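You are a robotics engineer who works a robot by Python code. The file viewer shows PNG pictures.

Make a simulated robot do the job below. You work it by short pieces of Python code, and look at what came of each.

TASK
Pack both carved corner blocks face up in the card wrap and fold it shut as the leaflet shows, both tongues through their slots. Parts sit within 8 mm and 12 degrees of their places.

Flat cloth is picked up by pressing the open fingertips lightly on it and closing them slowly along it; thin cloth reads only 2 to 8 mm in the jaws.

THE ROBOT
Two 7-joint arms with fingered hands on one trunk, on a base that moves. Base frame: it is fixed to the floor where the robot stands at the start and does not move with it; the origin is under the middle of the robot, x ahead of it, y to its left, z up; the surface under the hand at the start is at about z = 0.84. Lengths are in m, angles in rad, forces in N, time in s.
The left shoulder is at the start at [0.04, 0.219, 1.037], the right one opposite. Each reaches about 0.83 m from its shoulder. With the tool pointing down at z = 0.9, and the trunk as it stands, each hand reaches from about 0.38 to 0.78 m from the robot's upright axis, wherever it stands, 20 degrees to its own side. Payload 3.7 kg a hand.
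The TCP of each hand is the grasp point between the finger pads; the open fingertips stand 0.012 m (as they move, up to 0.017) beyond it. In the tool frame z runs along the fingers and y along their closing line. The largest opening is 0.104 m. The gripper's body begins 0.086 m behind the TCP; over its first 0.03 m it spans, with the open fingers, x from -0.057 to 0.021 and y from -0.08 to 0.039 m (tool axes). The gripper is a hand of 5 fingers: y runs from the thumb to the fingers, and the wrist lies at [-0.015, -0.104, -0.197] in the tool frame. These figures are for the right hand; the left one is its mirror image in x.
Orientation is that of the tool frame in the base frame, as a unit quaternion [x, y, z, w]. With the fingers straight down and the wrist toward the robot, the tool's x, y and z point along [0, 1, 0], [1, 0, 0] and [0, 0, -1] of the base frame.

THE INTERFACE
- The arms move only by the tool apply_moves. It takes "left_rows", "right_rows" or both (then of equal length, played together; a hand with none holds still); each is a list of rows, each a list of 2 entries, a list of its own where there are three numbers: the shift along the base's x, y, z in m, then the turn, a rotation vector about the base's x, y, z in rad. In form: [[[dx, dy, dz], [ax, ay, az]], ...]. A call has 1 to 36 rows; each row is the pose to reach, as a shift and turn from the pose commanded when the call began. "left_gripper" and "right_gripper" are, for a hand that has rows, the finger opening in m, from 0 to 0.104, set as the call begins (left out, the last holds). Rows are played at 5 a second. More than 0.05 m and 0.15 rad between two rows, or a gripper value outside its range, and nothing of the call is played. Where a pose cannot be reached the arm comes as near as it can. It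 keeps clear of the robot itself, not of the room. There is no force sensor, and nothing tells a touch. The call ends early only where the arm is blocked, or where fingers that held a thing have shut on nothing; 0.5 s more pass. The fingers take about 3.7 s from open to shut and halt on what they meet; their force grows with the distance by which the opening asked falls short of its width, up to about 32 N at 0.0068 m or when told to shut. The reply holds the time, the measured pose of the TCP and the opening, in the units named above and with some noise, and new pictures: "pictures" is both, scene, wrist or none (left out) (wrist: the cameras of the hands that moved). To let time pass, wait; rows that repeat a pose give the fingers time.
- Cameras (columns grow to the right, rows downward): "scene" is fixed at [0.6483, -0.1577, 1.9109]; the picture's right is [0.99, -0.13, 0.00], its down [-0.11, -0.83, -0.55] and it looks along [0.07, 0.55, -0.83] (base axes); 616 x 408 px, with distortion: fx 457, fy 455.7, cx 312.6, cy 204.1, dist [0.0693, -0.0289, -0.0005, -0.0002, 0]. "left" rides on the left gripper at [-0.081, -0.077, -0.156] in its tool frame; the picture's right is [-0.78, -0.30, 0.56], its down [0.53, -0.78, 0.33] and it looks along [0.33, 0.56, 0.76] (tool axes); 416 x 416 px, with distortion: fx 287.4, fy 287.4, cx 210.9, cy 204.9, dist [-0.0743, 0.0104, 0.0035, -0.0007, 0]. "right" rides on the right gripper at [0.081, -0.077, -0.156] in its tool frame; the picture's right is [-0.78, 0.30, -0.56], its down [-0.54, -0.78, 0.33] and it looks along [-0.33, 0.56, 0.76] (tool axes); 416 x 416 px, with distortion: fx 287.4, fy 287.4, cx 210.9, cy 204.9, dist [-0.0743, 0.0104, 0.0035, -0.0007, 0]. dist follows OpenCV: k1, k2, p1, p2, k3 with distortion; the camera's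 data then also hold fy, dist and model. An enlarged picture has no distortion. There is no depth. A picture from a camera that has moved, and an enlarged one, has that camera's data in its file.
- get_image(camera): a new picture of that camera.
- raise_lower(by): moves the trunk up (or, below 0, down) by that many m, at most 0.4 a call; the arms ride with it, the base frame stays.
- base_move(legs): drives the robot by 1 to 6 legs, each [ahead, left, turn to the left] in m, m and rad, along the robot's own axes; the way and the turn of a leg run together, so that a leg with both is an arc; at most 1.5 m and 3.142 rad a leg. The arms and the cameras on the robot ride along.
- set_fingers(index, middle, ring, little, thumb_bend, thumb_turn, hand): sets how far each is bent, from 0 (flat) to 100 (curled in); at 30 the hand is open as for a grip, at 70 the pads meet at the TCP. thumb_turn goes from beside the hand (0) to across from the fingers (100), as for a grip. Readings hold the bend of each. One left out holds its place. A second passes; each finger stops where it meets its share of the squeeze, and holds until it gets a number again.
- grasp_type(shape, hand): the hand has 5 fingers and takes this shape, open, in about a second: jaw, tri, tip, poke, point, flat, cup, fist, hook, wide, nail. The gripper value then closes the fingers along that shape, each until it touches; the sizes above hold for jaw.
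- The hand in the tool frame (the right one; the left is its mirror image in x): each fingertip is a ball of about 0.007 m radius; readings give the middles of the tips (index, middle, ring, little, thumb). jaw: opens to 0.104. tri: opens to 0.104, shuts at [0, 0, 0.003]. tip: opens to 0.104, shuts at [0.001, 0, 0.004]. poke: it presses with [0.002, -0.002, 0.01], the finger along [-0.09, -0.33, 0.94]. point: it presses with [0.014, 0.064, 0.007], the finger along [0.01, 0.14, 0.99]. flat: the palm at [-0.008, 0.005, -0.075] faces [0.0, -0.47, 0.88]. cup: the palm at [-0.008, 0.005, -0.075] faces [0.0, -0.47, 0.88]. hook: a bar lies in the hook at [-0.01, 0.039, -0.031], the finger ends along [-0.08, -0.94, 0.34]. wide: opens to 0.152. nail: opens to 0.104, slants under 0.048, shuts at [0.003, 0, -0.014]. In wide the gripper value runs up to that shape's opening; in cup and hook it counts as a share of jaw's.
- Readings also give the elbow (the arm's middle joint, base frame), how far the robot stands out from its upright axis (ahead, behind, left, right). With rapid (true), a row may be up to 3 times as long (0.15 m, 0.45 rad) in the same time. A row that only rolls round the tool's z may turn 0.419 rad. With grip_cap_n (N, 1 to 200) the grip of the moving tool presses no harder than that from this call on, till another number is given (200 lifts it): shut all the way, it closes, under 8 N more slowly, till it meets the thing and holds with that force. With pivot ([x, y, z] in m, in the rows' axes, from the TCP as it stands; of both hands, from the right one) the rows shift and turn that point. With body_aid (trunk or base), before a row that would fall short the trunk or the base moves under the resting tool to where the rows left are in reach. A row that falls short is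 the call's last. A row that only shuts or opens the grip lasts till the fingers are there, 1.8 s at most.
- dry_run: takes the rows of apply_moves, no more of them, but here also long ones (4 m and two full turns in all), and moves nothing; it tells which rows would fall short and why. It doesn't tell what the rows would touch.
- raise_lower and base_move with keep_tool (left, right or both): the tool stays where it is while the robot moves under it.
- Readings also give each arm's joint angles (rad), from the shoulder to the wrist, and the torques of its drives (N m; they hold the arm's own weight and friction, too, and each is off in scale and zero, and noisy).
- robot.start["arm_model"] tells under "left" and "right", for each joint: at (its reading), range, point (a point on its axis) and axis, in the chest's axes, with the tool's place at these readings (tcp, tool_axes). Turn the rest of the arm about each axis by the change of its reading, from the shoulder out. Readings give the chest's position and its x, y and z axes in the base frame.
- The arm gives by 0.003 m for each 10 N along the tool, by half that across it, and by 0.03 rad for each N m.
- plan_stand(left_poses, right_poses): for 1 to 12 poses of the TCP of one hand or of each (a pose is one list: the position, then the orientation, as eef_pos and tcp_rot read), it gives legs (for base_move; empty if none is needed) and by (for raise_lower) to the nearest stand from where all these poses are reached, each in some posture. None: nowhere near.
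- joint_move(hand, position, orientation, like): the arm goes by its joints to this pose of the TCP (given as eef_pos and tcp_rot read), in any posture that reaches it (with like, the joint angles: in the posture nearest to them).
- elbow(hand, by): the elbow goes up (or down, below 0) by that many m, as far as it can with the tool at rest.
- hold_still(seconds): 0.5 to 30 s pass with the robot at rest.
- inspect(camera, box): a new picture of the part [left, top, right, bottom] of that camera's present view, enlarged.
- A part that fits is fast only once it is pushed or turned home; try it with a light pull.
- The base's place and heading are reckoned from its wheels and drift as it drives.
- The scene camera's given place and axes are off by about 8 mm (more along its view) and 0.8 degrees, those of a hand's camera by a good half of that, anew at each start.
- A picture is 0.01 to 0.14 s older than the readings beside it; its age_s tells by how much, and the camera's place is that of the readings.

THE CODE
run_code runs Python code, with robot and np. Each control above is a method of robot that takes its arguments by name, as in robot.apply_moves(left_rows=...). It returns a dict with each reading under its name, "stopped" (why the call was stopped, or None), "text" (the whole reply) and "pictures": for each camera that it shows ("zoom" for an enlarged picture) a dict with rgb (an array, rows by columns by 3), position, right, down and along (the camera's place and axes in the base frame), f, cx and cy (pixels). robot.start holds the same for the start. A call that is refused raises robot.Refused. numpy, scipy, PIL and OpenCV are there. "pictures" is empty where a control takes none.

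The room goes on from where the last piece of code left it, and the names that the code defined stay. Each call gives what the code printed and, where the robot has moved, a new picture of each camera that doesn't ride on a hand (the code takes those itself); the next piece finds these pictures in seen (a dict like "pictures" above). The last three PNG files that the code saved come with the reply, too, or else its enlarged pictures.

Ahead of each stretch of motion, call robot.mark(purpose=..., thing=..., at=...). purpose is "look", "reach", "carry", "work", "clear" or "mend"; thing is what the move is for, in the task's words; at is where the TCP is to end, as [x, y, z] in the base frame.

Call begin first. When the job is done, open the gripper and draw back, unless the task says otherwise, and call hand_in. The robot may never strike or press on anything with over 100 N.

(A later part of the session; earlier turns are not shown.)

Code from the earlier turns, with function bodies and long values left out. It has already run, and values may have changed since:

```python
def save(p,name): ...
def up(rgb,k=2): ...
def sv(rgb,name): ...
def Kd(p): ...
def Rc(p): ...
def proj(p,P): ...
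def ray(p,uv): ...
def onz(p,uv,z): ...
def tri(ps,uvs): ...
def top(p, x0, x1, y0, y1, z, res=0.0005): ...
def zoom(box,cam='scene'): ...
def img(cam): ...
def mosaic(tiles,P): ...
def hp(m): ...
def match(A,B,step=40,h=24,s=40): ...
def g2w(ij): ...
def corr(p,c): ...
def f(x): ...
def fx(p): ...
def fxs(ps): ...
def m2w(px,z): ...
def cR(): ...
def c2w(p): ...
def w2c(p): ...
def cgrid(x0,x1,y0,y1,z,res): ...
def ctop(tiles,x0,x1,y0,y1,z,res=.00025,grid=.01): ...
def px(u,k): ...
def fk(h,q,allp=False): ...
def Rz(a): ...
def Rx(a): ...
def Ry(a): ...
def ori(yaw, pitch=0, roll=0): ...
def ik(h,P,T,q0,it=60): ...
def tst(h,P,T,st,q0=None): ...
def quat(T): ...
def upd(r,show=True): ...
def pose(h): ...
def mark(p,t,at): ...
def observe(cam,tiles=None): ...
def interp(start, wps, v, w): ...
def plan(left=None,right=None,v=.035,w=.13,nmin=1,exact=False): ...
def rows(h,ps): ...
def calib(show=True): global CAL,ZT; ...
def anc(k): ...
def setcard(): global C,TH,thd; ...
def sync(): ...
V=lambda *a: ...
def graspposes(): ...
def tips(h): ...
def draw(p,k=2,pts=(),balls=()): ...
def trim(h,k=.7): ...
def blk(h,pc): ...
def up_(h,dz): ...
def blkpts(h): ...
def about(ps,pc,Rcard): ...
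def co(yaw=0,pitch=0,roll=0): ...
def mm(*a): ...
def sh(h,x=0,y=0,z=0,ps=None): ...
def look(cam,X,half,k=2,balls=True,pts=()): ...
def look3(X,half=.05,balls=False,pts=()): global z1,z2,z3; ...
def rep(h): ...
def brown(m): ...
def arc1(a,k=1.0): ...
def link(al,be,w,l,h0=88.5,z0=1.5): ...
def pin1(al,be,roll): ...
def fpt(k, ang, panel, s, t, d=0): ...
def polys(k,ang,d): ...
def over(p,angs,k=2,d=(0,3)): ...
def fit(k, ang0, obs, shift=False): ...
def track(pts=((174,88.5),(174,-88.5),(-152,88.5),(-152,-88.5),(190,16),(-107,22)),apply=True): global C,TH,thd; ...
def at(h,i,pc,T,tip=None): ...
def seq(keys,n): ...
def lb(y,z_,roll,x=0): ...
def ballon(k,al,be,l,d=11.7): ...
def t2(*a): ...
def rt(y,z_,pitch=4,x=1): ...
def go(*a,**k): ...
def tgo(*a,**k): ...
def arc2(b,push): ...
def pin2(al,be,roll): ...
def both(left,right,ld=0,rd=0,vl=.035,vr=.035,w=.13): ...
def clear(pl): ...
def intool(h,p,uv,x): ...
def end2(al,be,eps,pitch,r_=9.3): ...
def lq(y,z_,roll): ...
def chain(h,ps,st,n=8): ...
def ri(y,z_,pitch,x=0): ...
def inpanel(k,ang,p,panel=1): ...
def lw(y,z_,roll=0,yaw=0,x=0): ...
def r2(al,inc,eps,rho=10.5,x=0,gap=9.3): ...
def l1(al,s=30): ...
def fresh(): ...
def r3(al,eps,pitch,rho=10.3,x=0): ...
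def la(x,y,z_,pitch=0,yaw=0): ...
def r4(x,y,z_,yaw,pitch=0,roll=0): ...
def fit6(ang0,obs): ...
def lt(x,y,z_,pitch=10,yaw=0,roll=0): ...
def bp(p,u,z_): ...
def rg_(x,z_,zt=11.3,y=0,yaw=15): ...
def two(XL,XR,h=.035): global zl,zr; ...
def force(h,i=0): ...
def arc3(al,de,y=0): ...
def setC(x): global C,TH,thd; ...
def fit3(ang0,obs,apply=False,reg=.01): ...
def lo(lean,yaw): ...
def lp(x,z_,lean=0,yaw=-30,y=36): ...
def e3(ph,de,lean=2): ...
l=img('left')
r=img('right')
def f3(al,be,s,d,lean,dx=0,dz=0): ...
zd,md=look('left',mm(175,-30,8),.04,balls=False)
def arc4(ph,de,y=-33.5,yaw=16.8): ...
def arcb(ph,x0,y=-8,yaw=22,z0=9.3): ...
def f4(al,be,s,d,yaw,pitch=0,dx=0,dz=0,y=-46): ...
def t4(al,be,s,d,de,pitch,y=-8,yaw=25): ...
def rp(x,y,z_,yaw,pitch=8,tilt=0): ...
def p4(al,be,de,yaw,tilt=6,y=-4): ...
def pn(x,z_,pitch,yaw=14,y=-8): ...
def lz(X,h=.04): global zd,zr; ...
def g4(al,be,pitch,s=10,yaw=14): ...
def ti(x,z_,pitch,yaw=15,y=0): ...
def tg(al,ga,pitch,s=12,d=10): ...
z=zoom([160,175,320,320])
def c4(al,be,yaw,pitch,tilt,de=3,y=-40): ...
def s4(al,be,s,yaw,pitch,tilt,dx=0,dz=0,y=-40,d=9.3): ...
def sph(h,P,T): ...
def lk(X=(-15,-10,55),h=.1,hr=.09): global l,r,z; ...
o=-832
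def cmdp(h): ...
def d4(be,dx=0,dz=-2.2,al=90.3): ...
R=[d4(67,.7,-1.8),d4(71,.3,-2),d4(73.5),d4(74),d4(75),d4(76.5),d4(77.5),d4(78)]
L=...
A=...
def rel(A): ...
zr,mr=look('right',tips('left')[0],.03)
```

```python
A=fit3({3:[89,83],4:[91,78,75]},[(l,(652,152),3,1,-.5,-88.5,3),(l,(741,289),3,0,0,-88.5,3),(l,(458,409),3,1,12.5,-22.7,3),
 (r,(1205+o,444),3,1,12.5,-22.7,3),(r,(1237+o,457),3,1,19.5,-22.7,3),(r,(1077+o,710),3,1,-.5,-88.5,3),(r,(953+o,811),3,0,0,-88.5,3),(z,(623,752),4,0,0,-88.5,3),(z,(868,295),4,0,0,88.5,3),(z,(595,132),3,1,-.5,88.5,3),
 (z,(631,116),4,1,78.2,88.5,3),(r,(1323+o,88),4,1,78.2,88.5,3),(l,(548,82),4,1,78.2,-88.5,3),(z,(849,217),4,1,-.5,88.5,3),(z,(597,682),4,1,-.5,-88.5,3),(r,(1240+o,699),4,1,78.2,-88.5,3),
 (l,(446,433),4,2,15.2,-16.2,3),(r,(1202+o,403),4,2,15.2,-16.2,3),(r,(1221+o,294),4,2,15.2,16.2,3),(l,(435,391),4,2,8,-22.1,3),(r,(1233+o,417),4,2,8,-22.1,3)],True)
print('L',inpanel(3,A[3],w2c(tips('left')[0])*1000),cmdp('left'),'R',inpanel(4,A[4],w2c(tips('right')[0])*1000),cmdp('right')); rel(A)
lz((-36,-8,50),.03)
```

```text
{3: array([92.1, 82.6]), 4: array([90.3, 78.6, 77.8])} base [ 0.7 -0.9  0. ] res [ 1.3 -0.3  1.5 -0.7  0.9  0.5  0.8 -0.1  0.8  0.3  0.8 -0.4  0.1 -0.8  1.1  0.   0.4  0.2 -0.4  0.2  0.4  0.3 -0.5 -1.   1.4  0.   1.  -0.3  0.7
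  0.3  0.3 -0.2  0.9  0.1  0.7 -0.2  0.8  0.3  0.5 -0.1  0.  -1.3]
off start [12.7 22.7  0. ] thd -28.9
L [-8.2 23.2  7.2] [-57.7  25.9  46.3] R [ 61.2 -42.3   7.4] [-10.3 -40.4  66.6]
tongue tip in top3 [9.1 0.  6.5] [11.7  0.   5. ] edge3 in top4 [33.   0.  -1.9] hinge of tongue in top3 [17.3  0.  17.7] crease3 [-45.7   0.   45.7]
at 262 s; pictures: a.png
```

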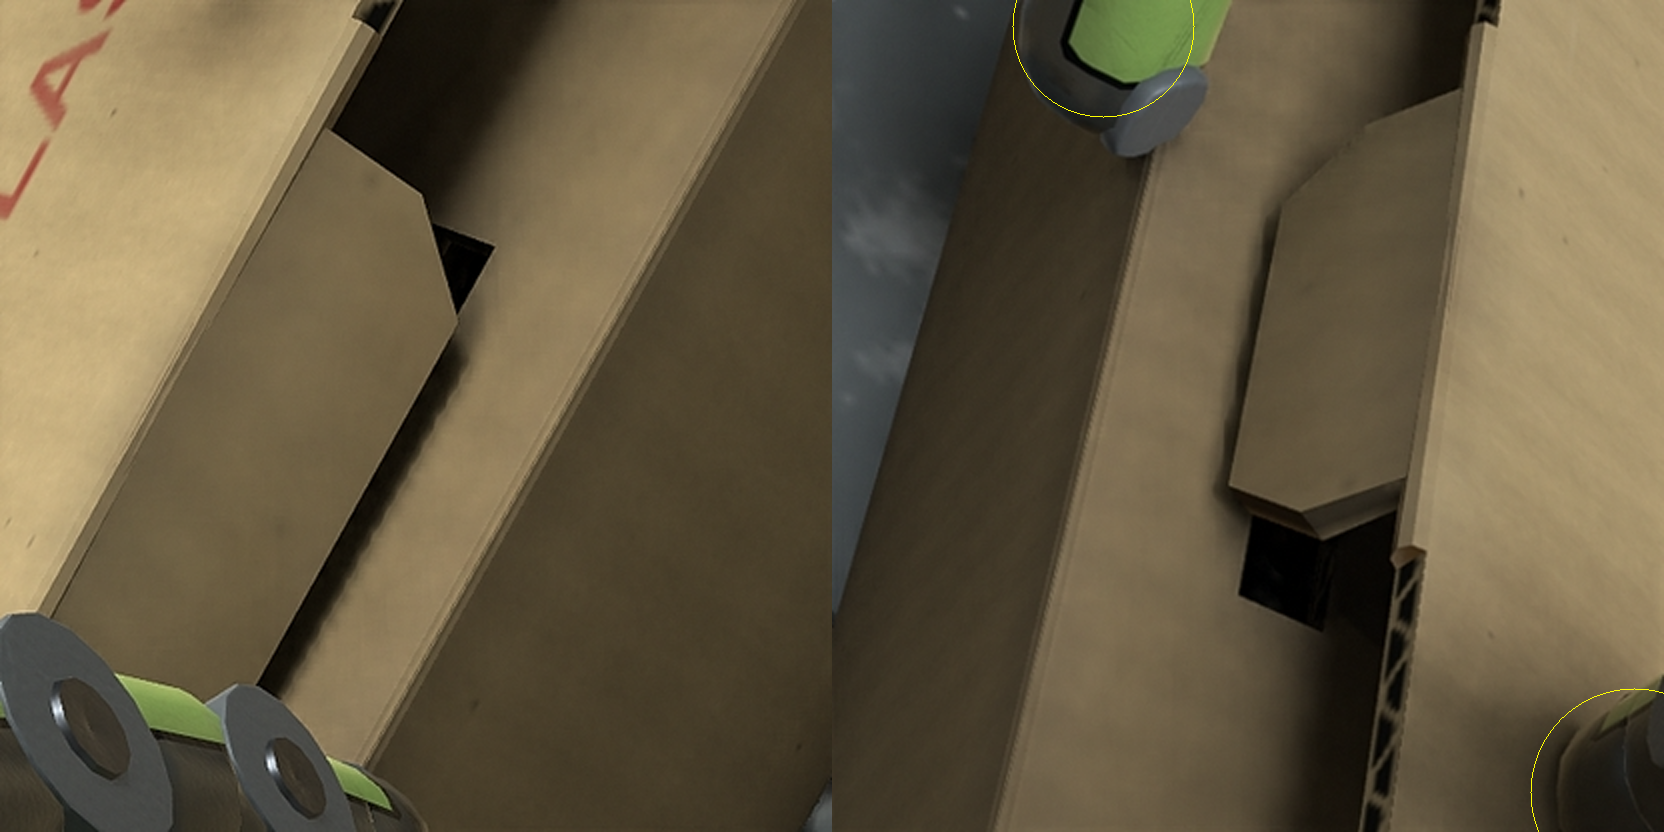

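```python
tgo(left=[sh('left',-3,.3,0),sh('left',-6,.6,0)],exact=True)
fresh(); rep('left')
lz((-36,-8,50),.03)
```

```text
left off cmd [ 2.1 -0.3  1.3] [ 3.1 -1.   1. ] tips [[-56.6, 22.6, 50.3], [-93.3, 38.8, 74.3]] w 0.0004 [ 5.9  6.4  5.   1.1  0.  -0.  -0.1]
right off cmd [-0.1  0.4  1.8] [-0.4 -0.6  1.1] tips [[-11.1, -43.2, 67.3], [-21.3, -77.2, 89.0]] w 0.0 [12.2 -0.6  4.8  0.2 -0.2 -0.2  0. ]
left tool [[-15.3, 70.1, -3.9], [-18.1, 29.5, -26.8]] card [[-56.6, 22.6, 50.3], [-93.3, 38.8, 74.3]] [23.0, 100.0, 100.0, 100.0, 98.0, 87.0] 0.0004 [ 5.88  6.38  4.98  1.09  0.05 -0.03 -0.07]
at 263 s; pictures: scene, a.png
```

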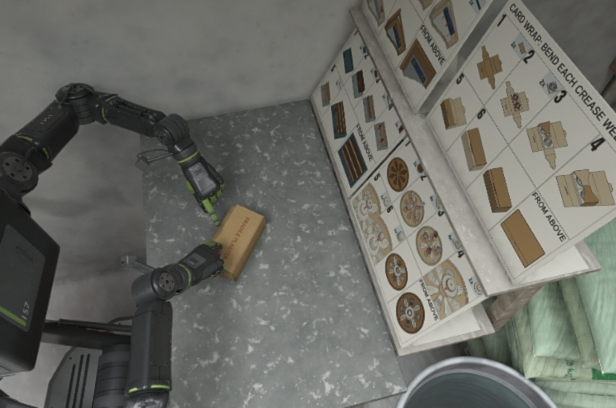

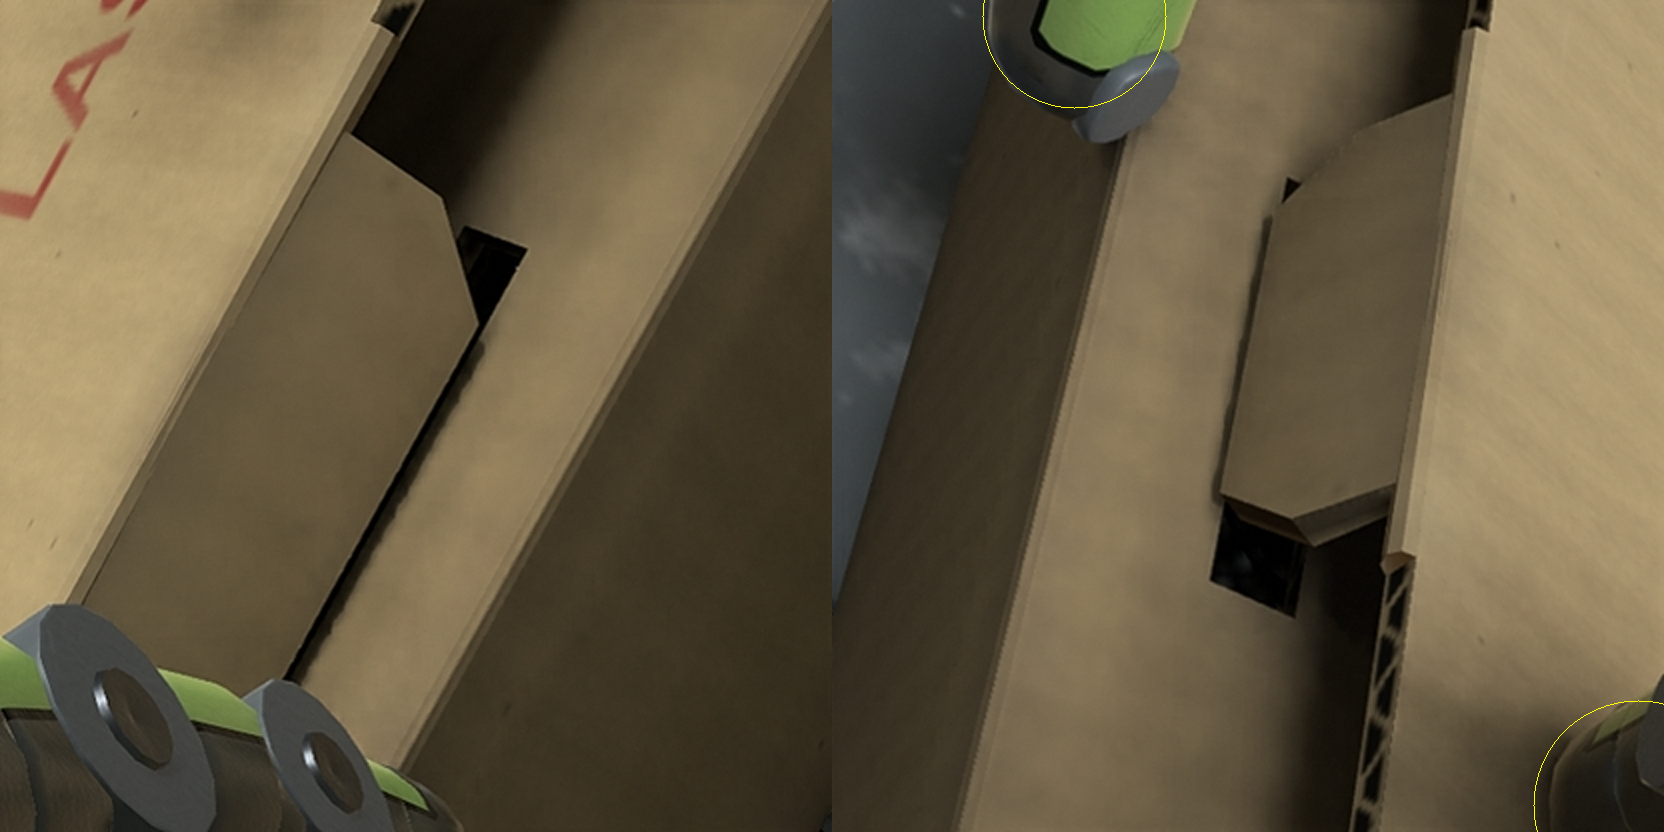

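```python
print('tip',t2((zd,(479,324)),(zr,(1221+o,494))),'slot near',t2((zd,(528,249)),(zr,(1209+o,580))),'far',t2((zd,(464,226)),(zr,(1295+o,618))))
tgo(left=[sh('left',-3,.3,0)],exact=True)
fresh(); rep('left')
lz((-36,-8,50),.03)
```

```text
tip (array([-37. , -16.4,  49.9]), array([0.2, 0.2])) slot near (array([-36. , -23.3,  48.4]), array([0.3, 0.3])) far (array([-29.2, -23.3,  49.2]), array([0.3, 0.3]))
  err left [ 0.7 -3.7  2.8] 0.022
left off cmd [ 2.3 -2.9  2.8] [ 2.9 -3.7  3.3] tips [[-63.2, 22.4, 49.7], [-96.5, 36.3, 76.3]] w 0.0004 [ 4.4  7.8  4.4  0.4 -0.6 -0.1 -0. ]
right off cmd [0.2 0.3 3.6] [0.3 0.  0.1] tips [[-10.1, -41.6, 67.6], [-20.9, -76.9, 89.4]] w 0.0959 [11.7 -0.4  5.   0.6 -0.3 -0.2  0.1]
left tool [[-14.9, 66.0, -1.0], [-18.1, 29.5, -26.8]] card [[-63.2, 22.4, 49.7], [-96.5, 36.3, 76.3]] [26.0, 100.0, 100.0, 100.0, 98.0, 87.0] 0.0004 [ 4.41  7.76  4.41  0.38 -0.56 -0.13 -0.05]
at 264 s; pictures: scene, a.png
```

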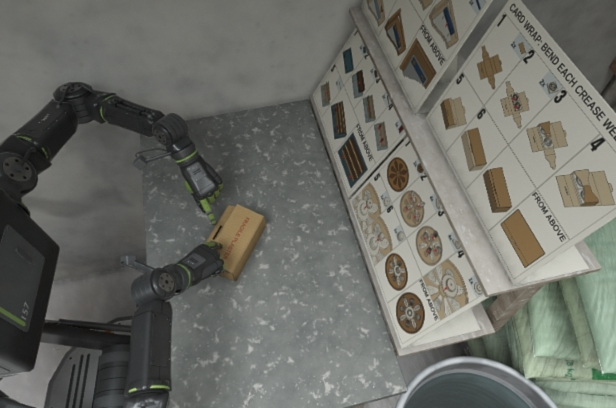

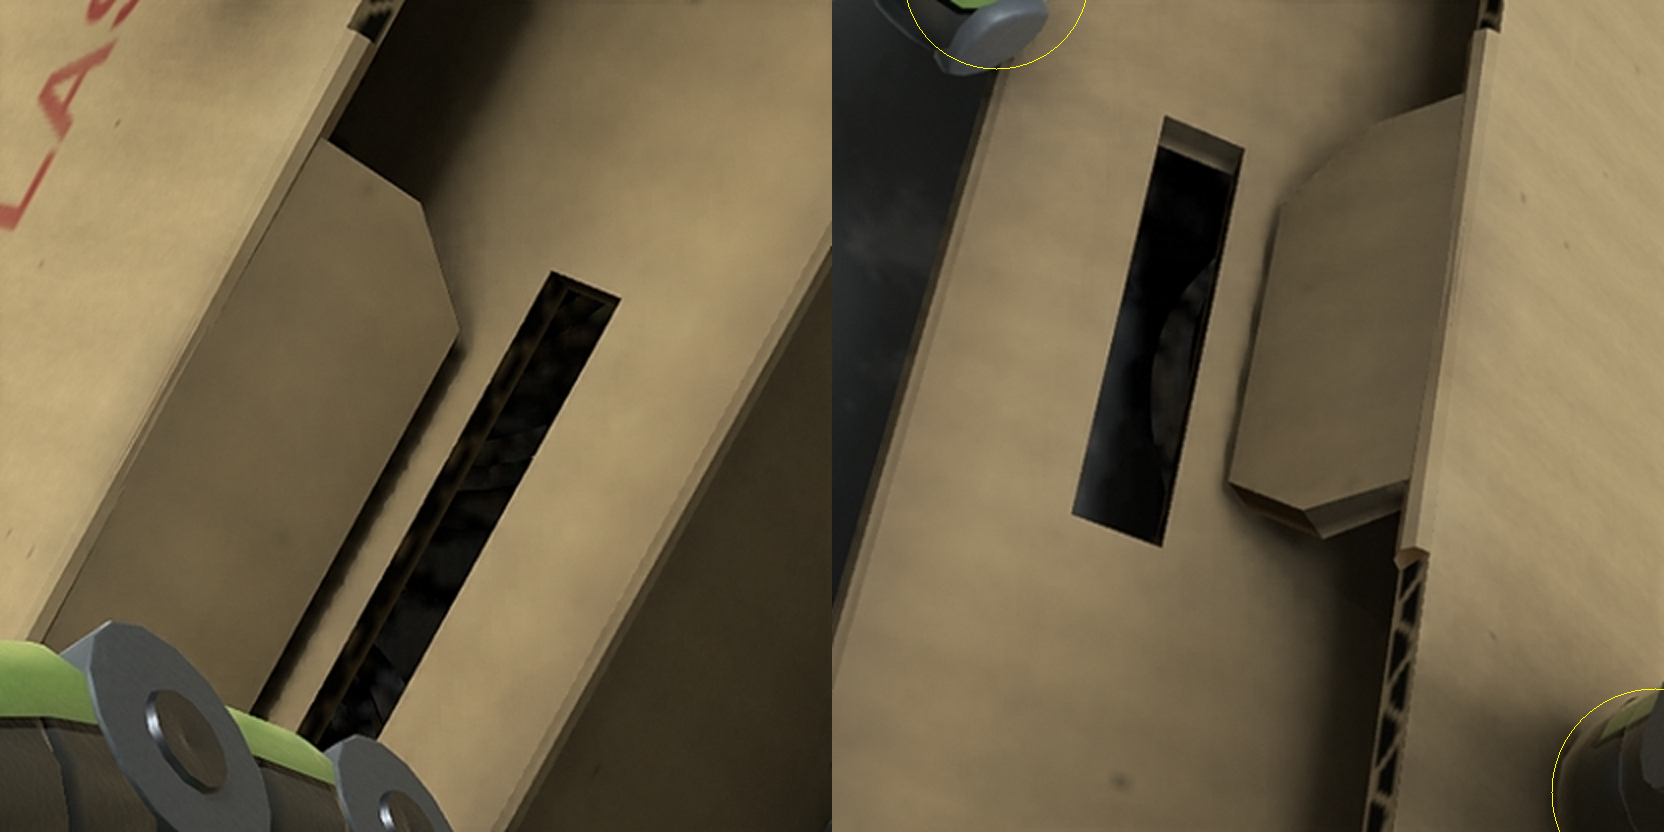

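```python
L=[lp(-69,50,6,y=25),lp(-75,47,5,y=22),lp(-76,39,4,y=18),lp(-72,36,3,y=15),lp(-66.5,36.5,3,y=15),lp(-62,37.3,3,y=15)]
tgo(left=L,exact=True)
fresh(); rep('left')
lz((-40,-4,50),.035)
```

```text
left off cmd [-1.1 -0.8 -0.5] [ 0.8 -0.9 -1.5] tips [[-67.1, 16.6, 33.3], [-92.8, 26.6, 64.2]] w 0.096 [8.2 5.4 6.4 1.3 0.2 1.2 0.2]
right off cmd [-0.4  0.9  3.1] [0.7 0.6 1.8] tips [[-9.7, -41.5, 69.3], [-21.0, -76.4, 90.1]] w 0.0959 [11.2 -0.3  4.7  0.8 -0.1 -0.4  0.1]
left tool [[-14.6, 59.6, 1.5], [-18.1, 29.5, -26.8]] card [[-67.1, 16.6, 33.3], [-92.8, 26.6, 64.2]] [31.0, 100.0, 100.0, 100.0, 98.0, 87.0] 0.096 [8.18 5.41 6.35 1.27 0.25 1.16 0.22]
at 266 s; pictures: scene, a.png
```

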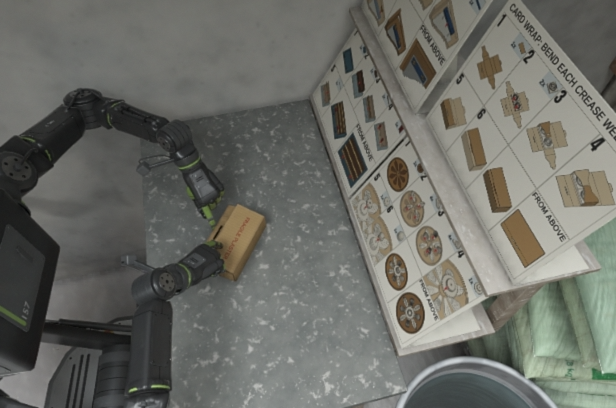

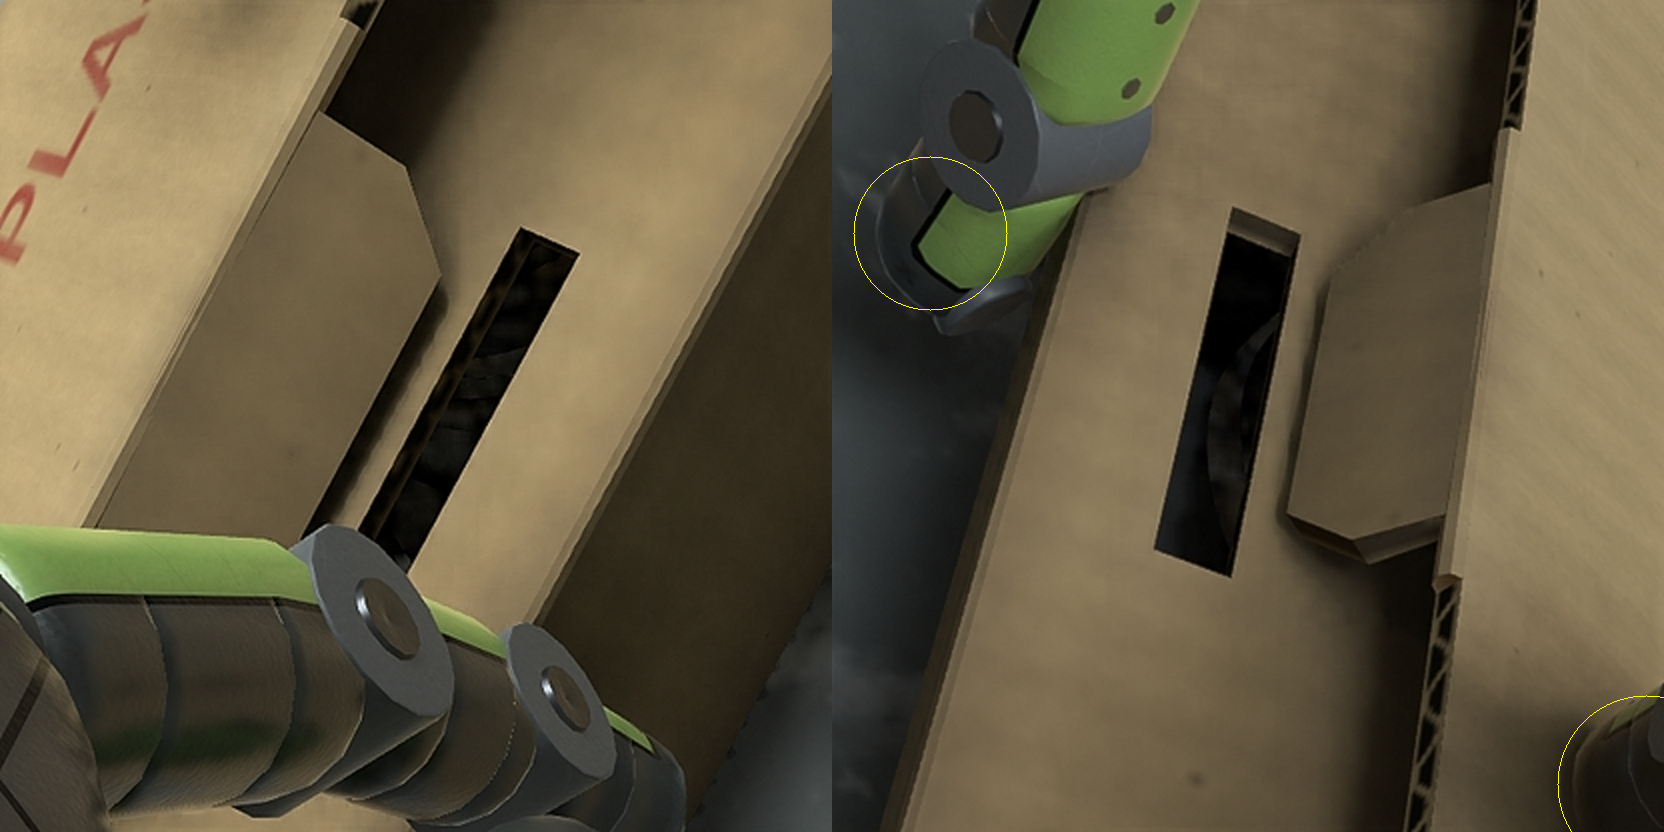

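```python
print('tip',t2((zd,(441,276)),(zr,(1287+o,512))),'slot near',t2((zd,(580,253)),(zr,(1153+o,548))),'far',t2((zd,(522,227)),(zr,(1231+o,578))),'edge4',t2((zd,(352,19)),(zr,(1447+o,574)))); force('left')
```

```text
tip (array([-36.8, -15.8,  53.1]), array([0.2, 0.2])) slot near (array([-45.9, -22.8,  48.6]), array([0.2, 0.2])) far (array([-39.3, -22.9,  49.9]), array([0.2, 0.2])) edge4 (array([-29. , -29.6,  67.6]), array([0.1, 0.1]))
left force on things (card axes) [0.2 0.2 2.6] res [ 1.2 -1.6  0.  -0.5  0.  -0.1 -0. ]
at 266 s; pictures: none, as the robot has not moved
```

```python
tgo(left=[sh('left',2.6,0,.6),sh('left',5,0,1),sh('left',7,0,1.3)],exact=True)
fresh(); rep('left')
lz((-38,-4,50),.035)
```

```text
left off cmd [-1.6 -0.1 -0.6] [ 0.9  0.3 -1.8] tips [[-57.9, 16.6, 35.2], [-86.0, 27.6, 65.2]] w 0.096 [8.4 5.6 6.3 1.5 0.1 1.2 0.2]
right off cmd [0.6 0.2 2.5] [0.3 1.1 2.4] tips [[-9.1, -40.7, 68.6], [-20.7, -76.5, 90.0]] w 0.0959 [11.5 -1.3  4.5  1.  -0.  -0.4  0.1]
left tool [[-14.2, 62.0, 0.3], [-18.1, 29.5, -26.8]] card [[-57.9, 16.6, 35.2], [-86.0, 27.6, 65.2]] [29.0, 100.0, 100.0, 100.0, 98.0, 87.0] 0.096 [8.36 5.62 6.32 1.46 0.06 1.21 0.22]
at 267 s; pictures: scene, a.png
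```

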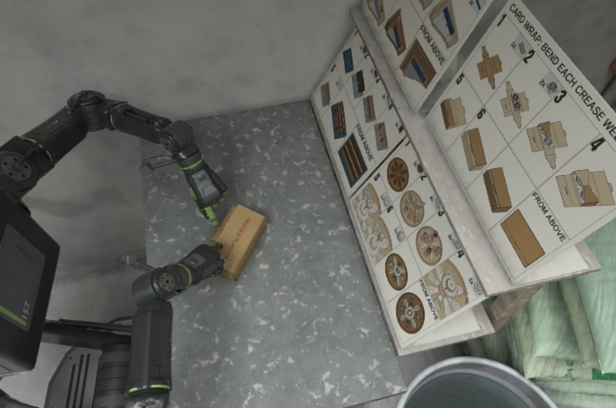

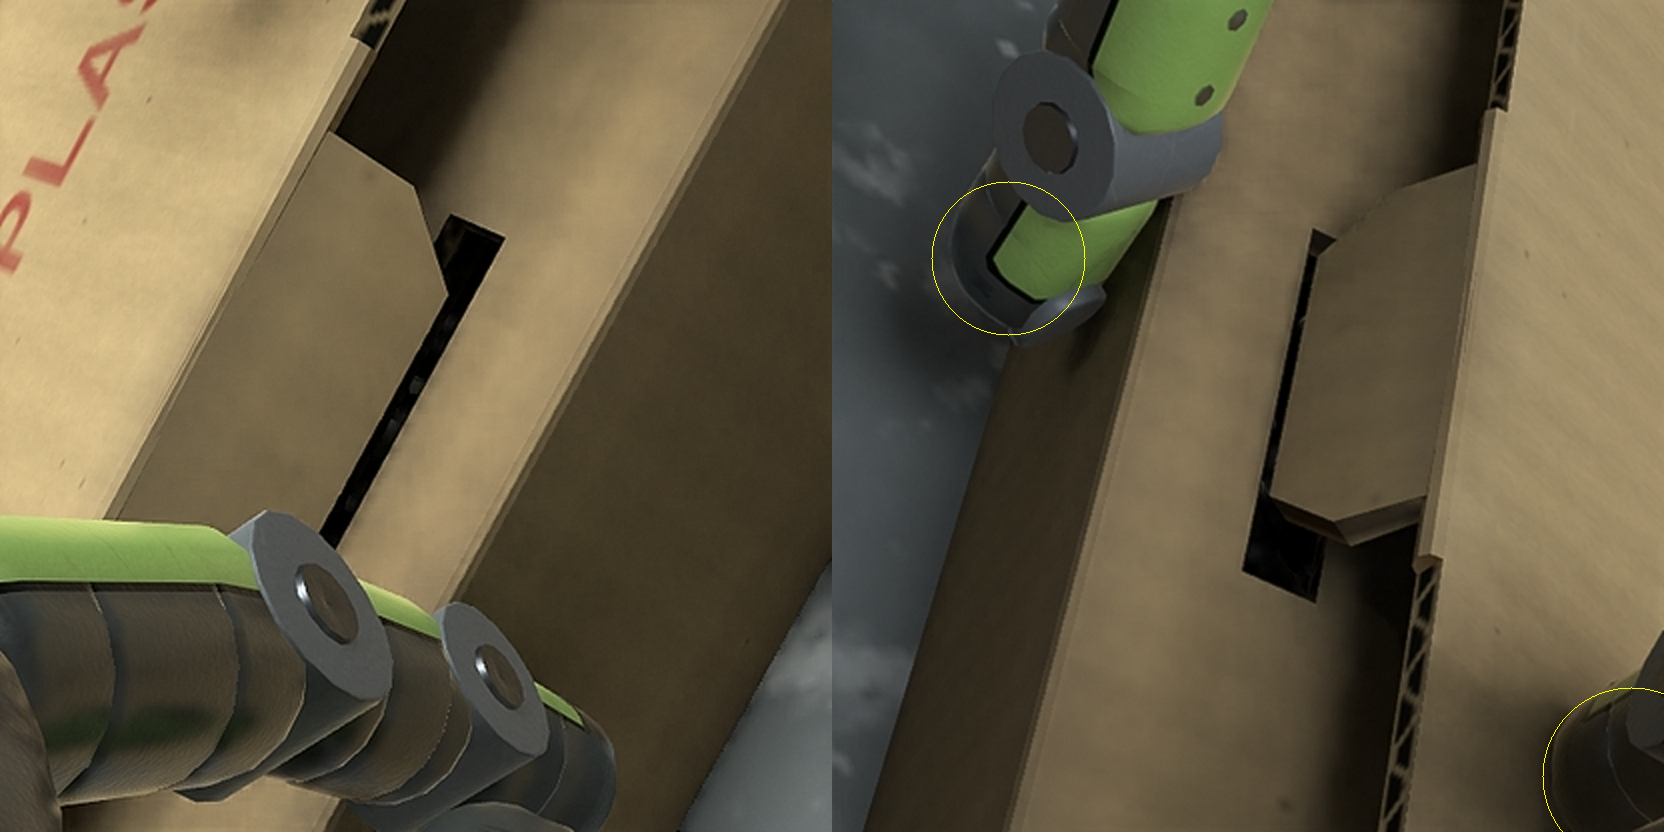

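```python
tp=t2((zd,(448,294)),(zr,(1270+o,495))); sn=t2((zd,(505,237)),(zr,(1242+o,570))); sf=t2((zd,(451,214)),(zr,(1316+o,603))); print(tp,sn,sf)
if tp[0][0]-sn[0][0]>.5:
    tgo(right=[sh('right',-.2,0,-2.5),sh('right',-.5,0,-5),sh('right',-.9,0,-7)],exact=True)
    fresh(); rep('right')
    lz((-36,-4,50),.035)
```

```text
(array([-36.5, -14.6,  52.8]), array([0.1, 0.1])) (array([-36.6, -21.5,  50.2]), array([0.1, 0.1])) (array([-29.9, -21.6,  51. ]), array([0.2, 0.2]))
at 267 s; pictures: none, as the robot has not moved
```

```python
tgo(left=[sh('left',-1.5),sh('left',-1.5),sh('left',-1.5),sh('left',-1.5)],right=[sh('right',1,0,-.5),sh('right',1,0,-3),sh('right',.5,0,-5.5),sh('right',-.3,0,-7.5)],exact=True)
fresh(); rep('right')
lz((-36,-4,50),.035)
```

```text
err right [0.3 1.  5.8] 0.027
left off cmd [ 0.1 -0.5  0.1] [ 0.5 -0.  -1.1] tips [[-57.6, 16.3, 37.1], [-86.8, 27.2, 66.0]] w 0.0001 [8.  5.9 6.9 1.6 0.3 1.1 0.2]
right off cmd [-0.2  1.   5.8] [0.7 1.1 4.2] tips [[-11.0, -40.8, 64.2], [-21.1, -76.5, 85.5]] w 0.0001 [ 9.  -0.9  3.   1.   0.3 -0.2  0. ]
right tool [[14.4, 63.1, 0.1], [18.3, 30.2, -27.0]] card [[-11.0, -40.8, 64.2], [-21.1, -76.5, 85.5]] [28.0, 100.0, 100.0, 100.0, 98.0, 87.0] 0.0001 [ 9.03 -0.89  3.    1.01  0.27 -0.15  0.01]
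at 269 s; pictures: scene, a.png
```

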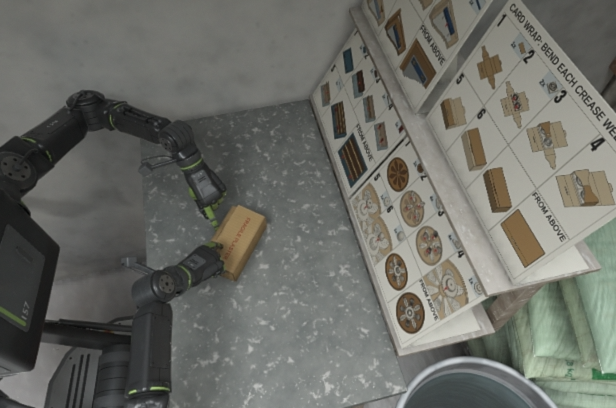

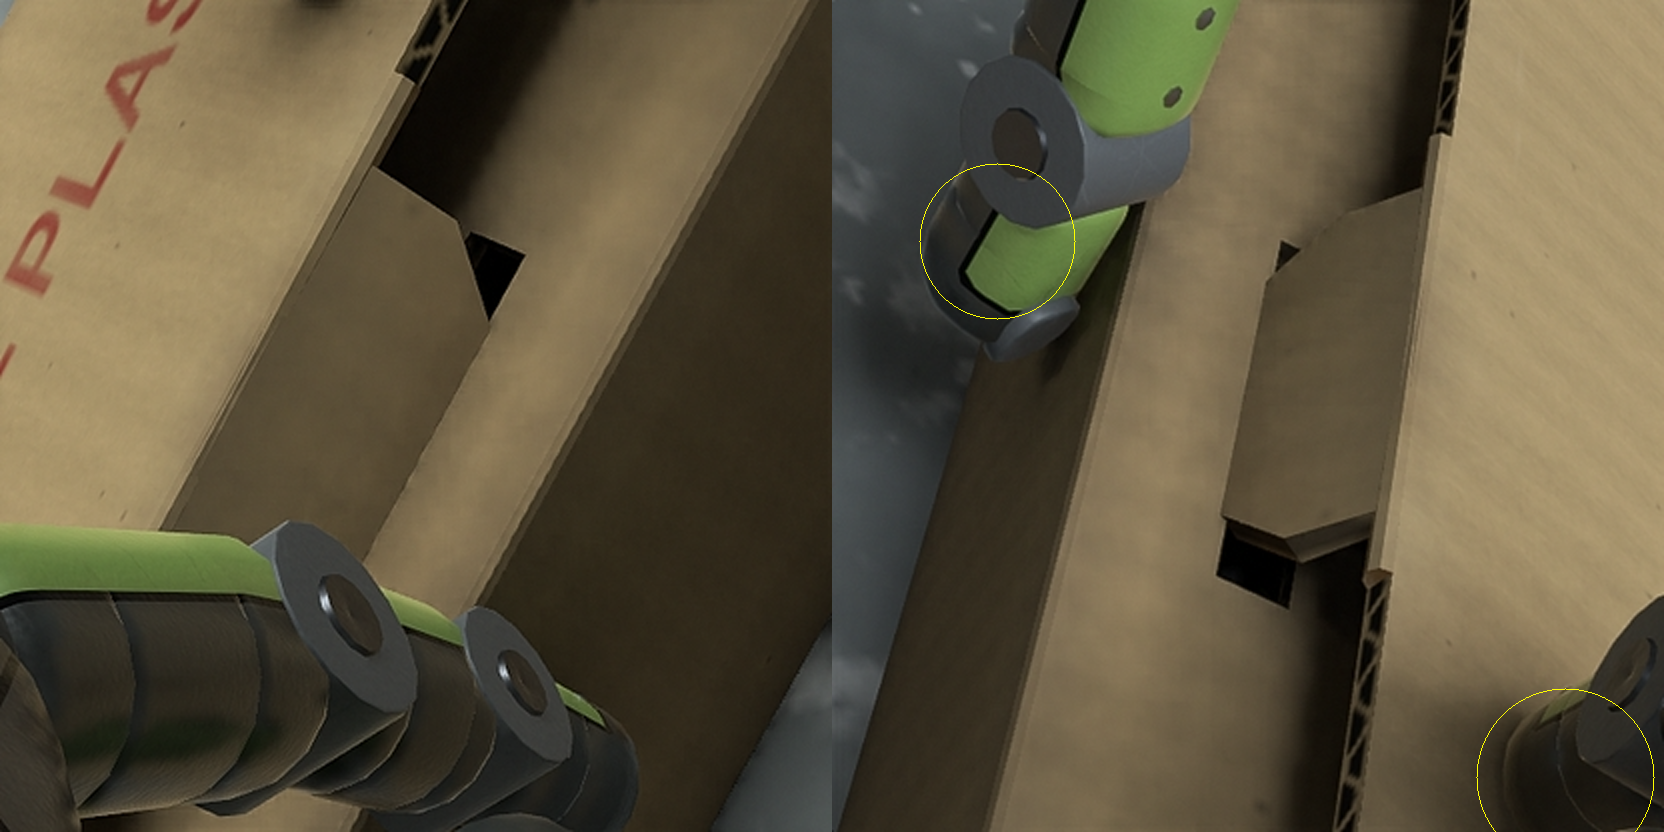

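```python
print(t2((zd,(490,322)),(zr,(1222+o,515))),t2((zd,(526,255)),(zr,(1215+o,575))),t2((zd,(471,232)),(zr,(1289+o,609))))
mark('mend','tongue of flap 4 into the slot of flap 3',d4(89)[0])
tgo(left=[sh('left',-.5),sh('left',-1)],right=[sh('right',1,0,4),sh('right',3.5,0,5)],exact=True)
fresh(); rep('right')
lz((-36,-4,50),.035)
```

```text
(array([-36.4, -14.7,  48.4]), array([0.2, 0.2])) (array([-35.9, -21.3,  48. ]), array([0.2, 0.2])) (array([-29.1, -21.3,  48.7]), array([0.1, 0.1]))
left off cmd [-0.7 -0.  -2. ] [ 1.7  0.4 -2.1] tips [[-56.8, 15.9, 34.7], [-87.7, 27.7, 64.5]] w 0.0001 [7.8 6.3 6.3 2.2 0.2 0.8 0.2]
right off cmd [-0.2  0.3  2.8] [-1.9  0.3  2.8] tips [[-9.7, -42.7, 66.5], [-19.1, -77.0, 88.0]] w 0.0001 [12.  -0.1  4.4  0.1 -0.1  0.1  0. ]
right tool [[14.7, 61.8, -0.3], [18.3, 30.2, -27.0]] card [[-9.7, -42.7, 66.5], [-19.1, -77.0, 88.0]] [29.0, 100.0, 100.0, 100.0, 98.0, 87.0] 0.0001 [11.96 -0.14  4.38  0.1  -0.12  0.12  0.01]
at 269 s; pictures: scene, a.png
```

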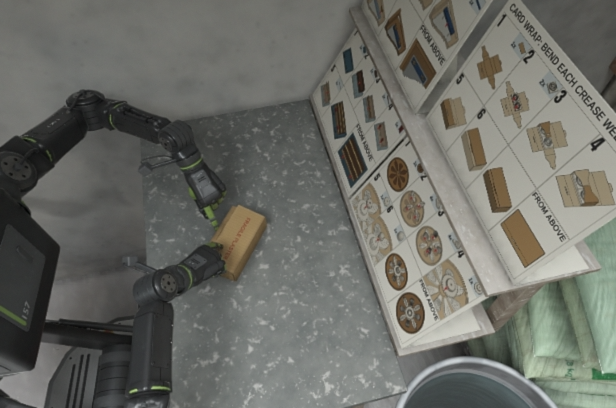

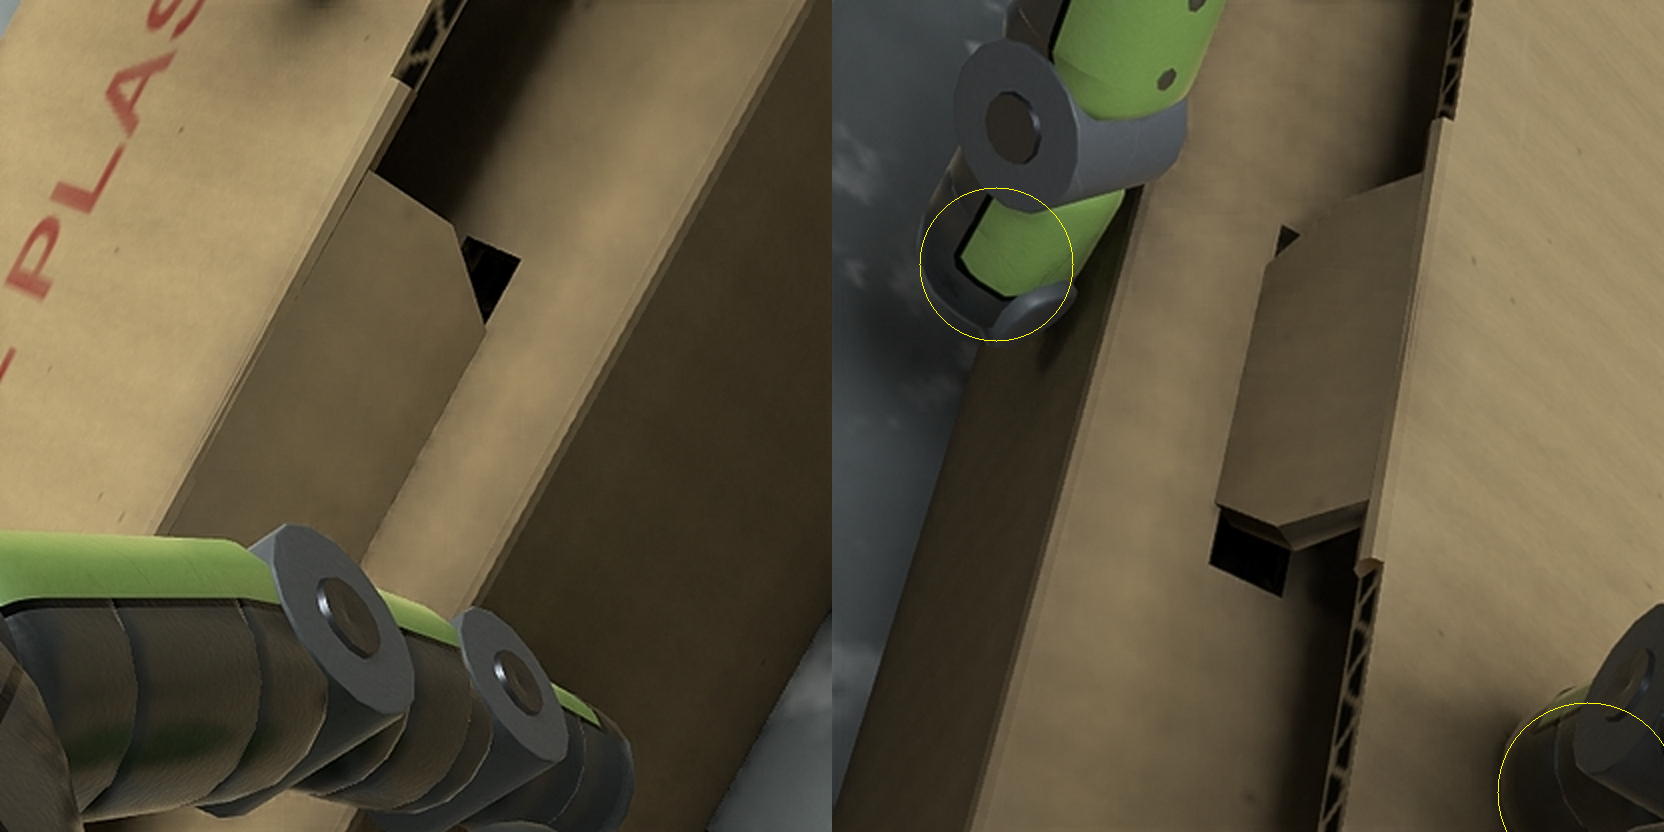

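```python
tgo(left=[sh('left',-1),sh('left',-2)],right=[sh('right',0,0,2.5),sh('right',0,0,4.5)],exact=True)
fresh(); rep('left')
lz((-36,-4,50),.035)
```

```text
left off cmd [-0.6  0.4 -1.9] [ 0.2 -0.2 -0.5] tips [[-62.7, 16.5, 35.3], [-90.3, 27.7, 65.3]] w 0.096 [7.2 7.  6.  2.4 0.3 0.7 0.1]
right off cmd [0.  0.9 2.2] [0.7 0.4 0.3] tips [[-7.2, -41.0, 69.4], [-17.6, -76.5, 90.8]] w 0.0001 [12.6 -0.1  5.   0.6 -0.2  0.1  0.1]
left tool [[-14.8, 61.6, 0.5], [-18.1, 29.5, -26.8]] card [[-62.7, 16.5, 35.3], [-90.3, 27.7, 65.3]] [29.0, 100.0, 100.0, 100.0, 98.0, 87.0] 0.096 [7.23 7.04 5.99 2.39 0.33 0.7  0.06]
at 270 s; pictures: scene, a.png
```

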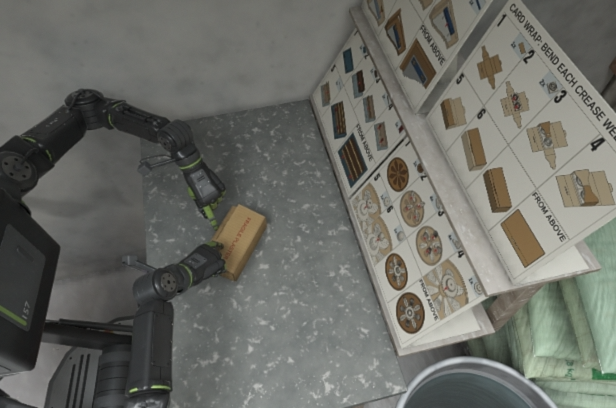

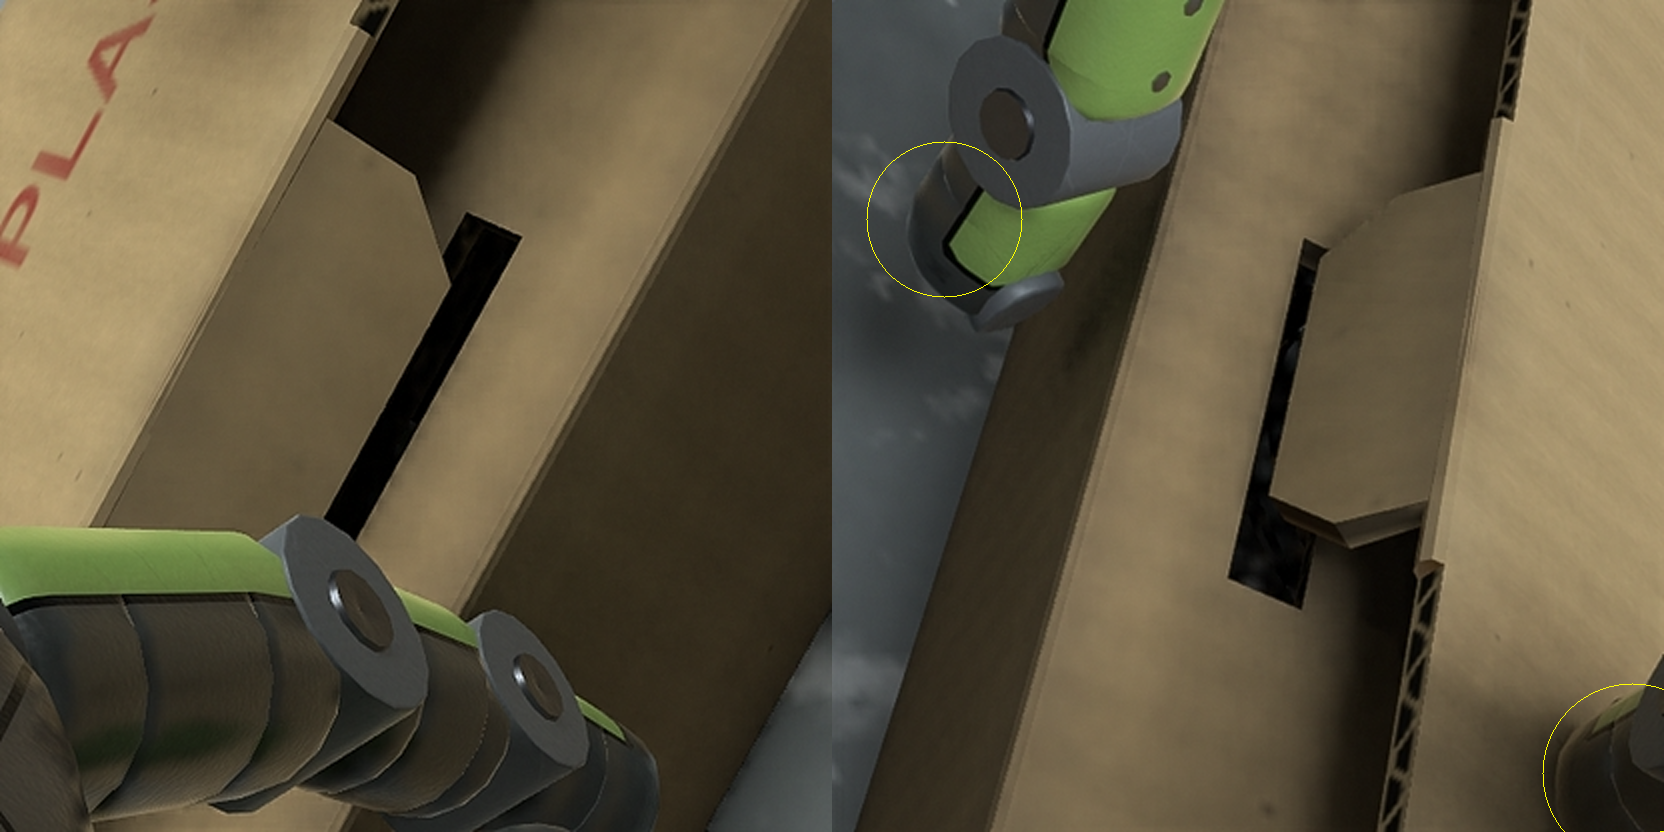

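```python
tp=t2((zd,(452,283)),(zr,(1268+o,496))); sn=t2((zd,(523,235)),(zr,(1227+o,578))); sf=t2((zd,(468,211)),(zr,(1302+o,610))); print(tp,sn,sf,t2((zd,(361,28)),(zr,(1428+o,560))))
```

```text
(array([-34.8, -15.4,  53.4]), array([0.1, 0.1])) (array([-35.3, -22.4,  49.4]), array([0.2, 0.2])) (array([-28.7, -22.5,  50.4]), array([0.2, 0.2])) (array([-26.7, -29.1,  67.6]), array([0., 0.]))
at 270 s; pictures: none, as the robot has not moved
```

```python
tgo(right=[sh('right',2,0,-.3),sh('right',3.3,0,-2)],exact=True)
fresh()
lz((-34,-4,50),.035)
```

```text
left off cmd [-0.9  0.4 -2.1] [-0.1 -0.3 -0.6] tips [[-63.0, 16.4, 35.1], [-90.6, 27.6, 65.2]] w 0.096 [7.9 6.4 6.5 1.4 0.3 0.6 0. ]
right off cmd [0.1 0.5 2.9] [-2.5 -0.7  2.2] tips [[-5.8, -41.7, 68.9], [-16.0, -77.3, 90.1]] w 0.0001 [11.3  1.6  4.6 -0.1 -0.4  0.1  0. ]
at 271 s; pictures: scene, a.png
```

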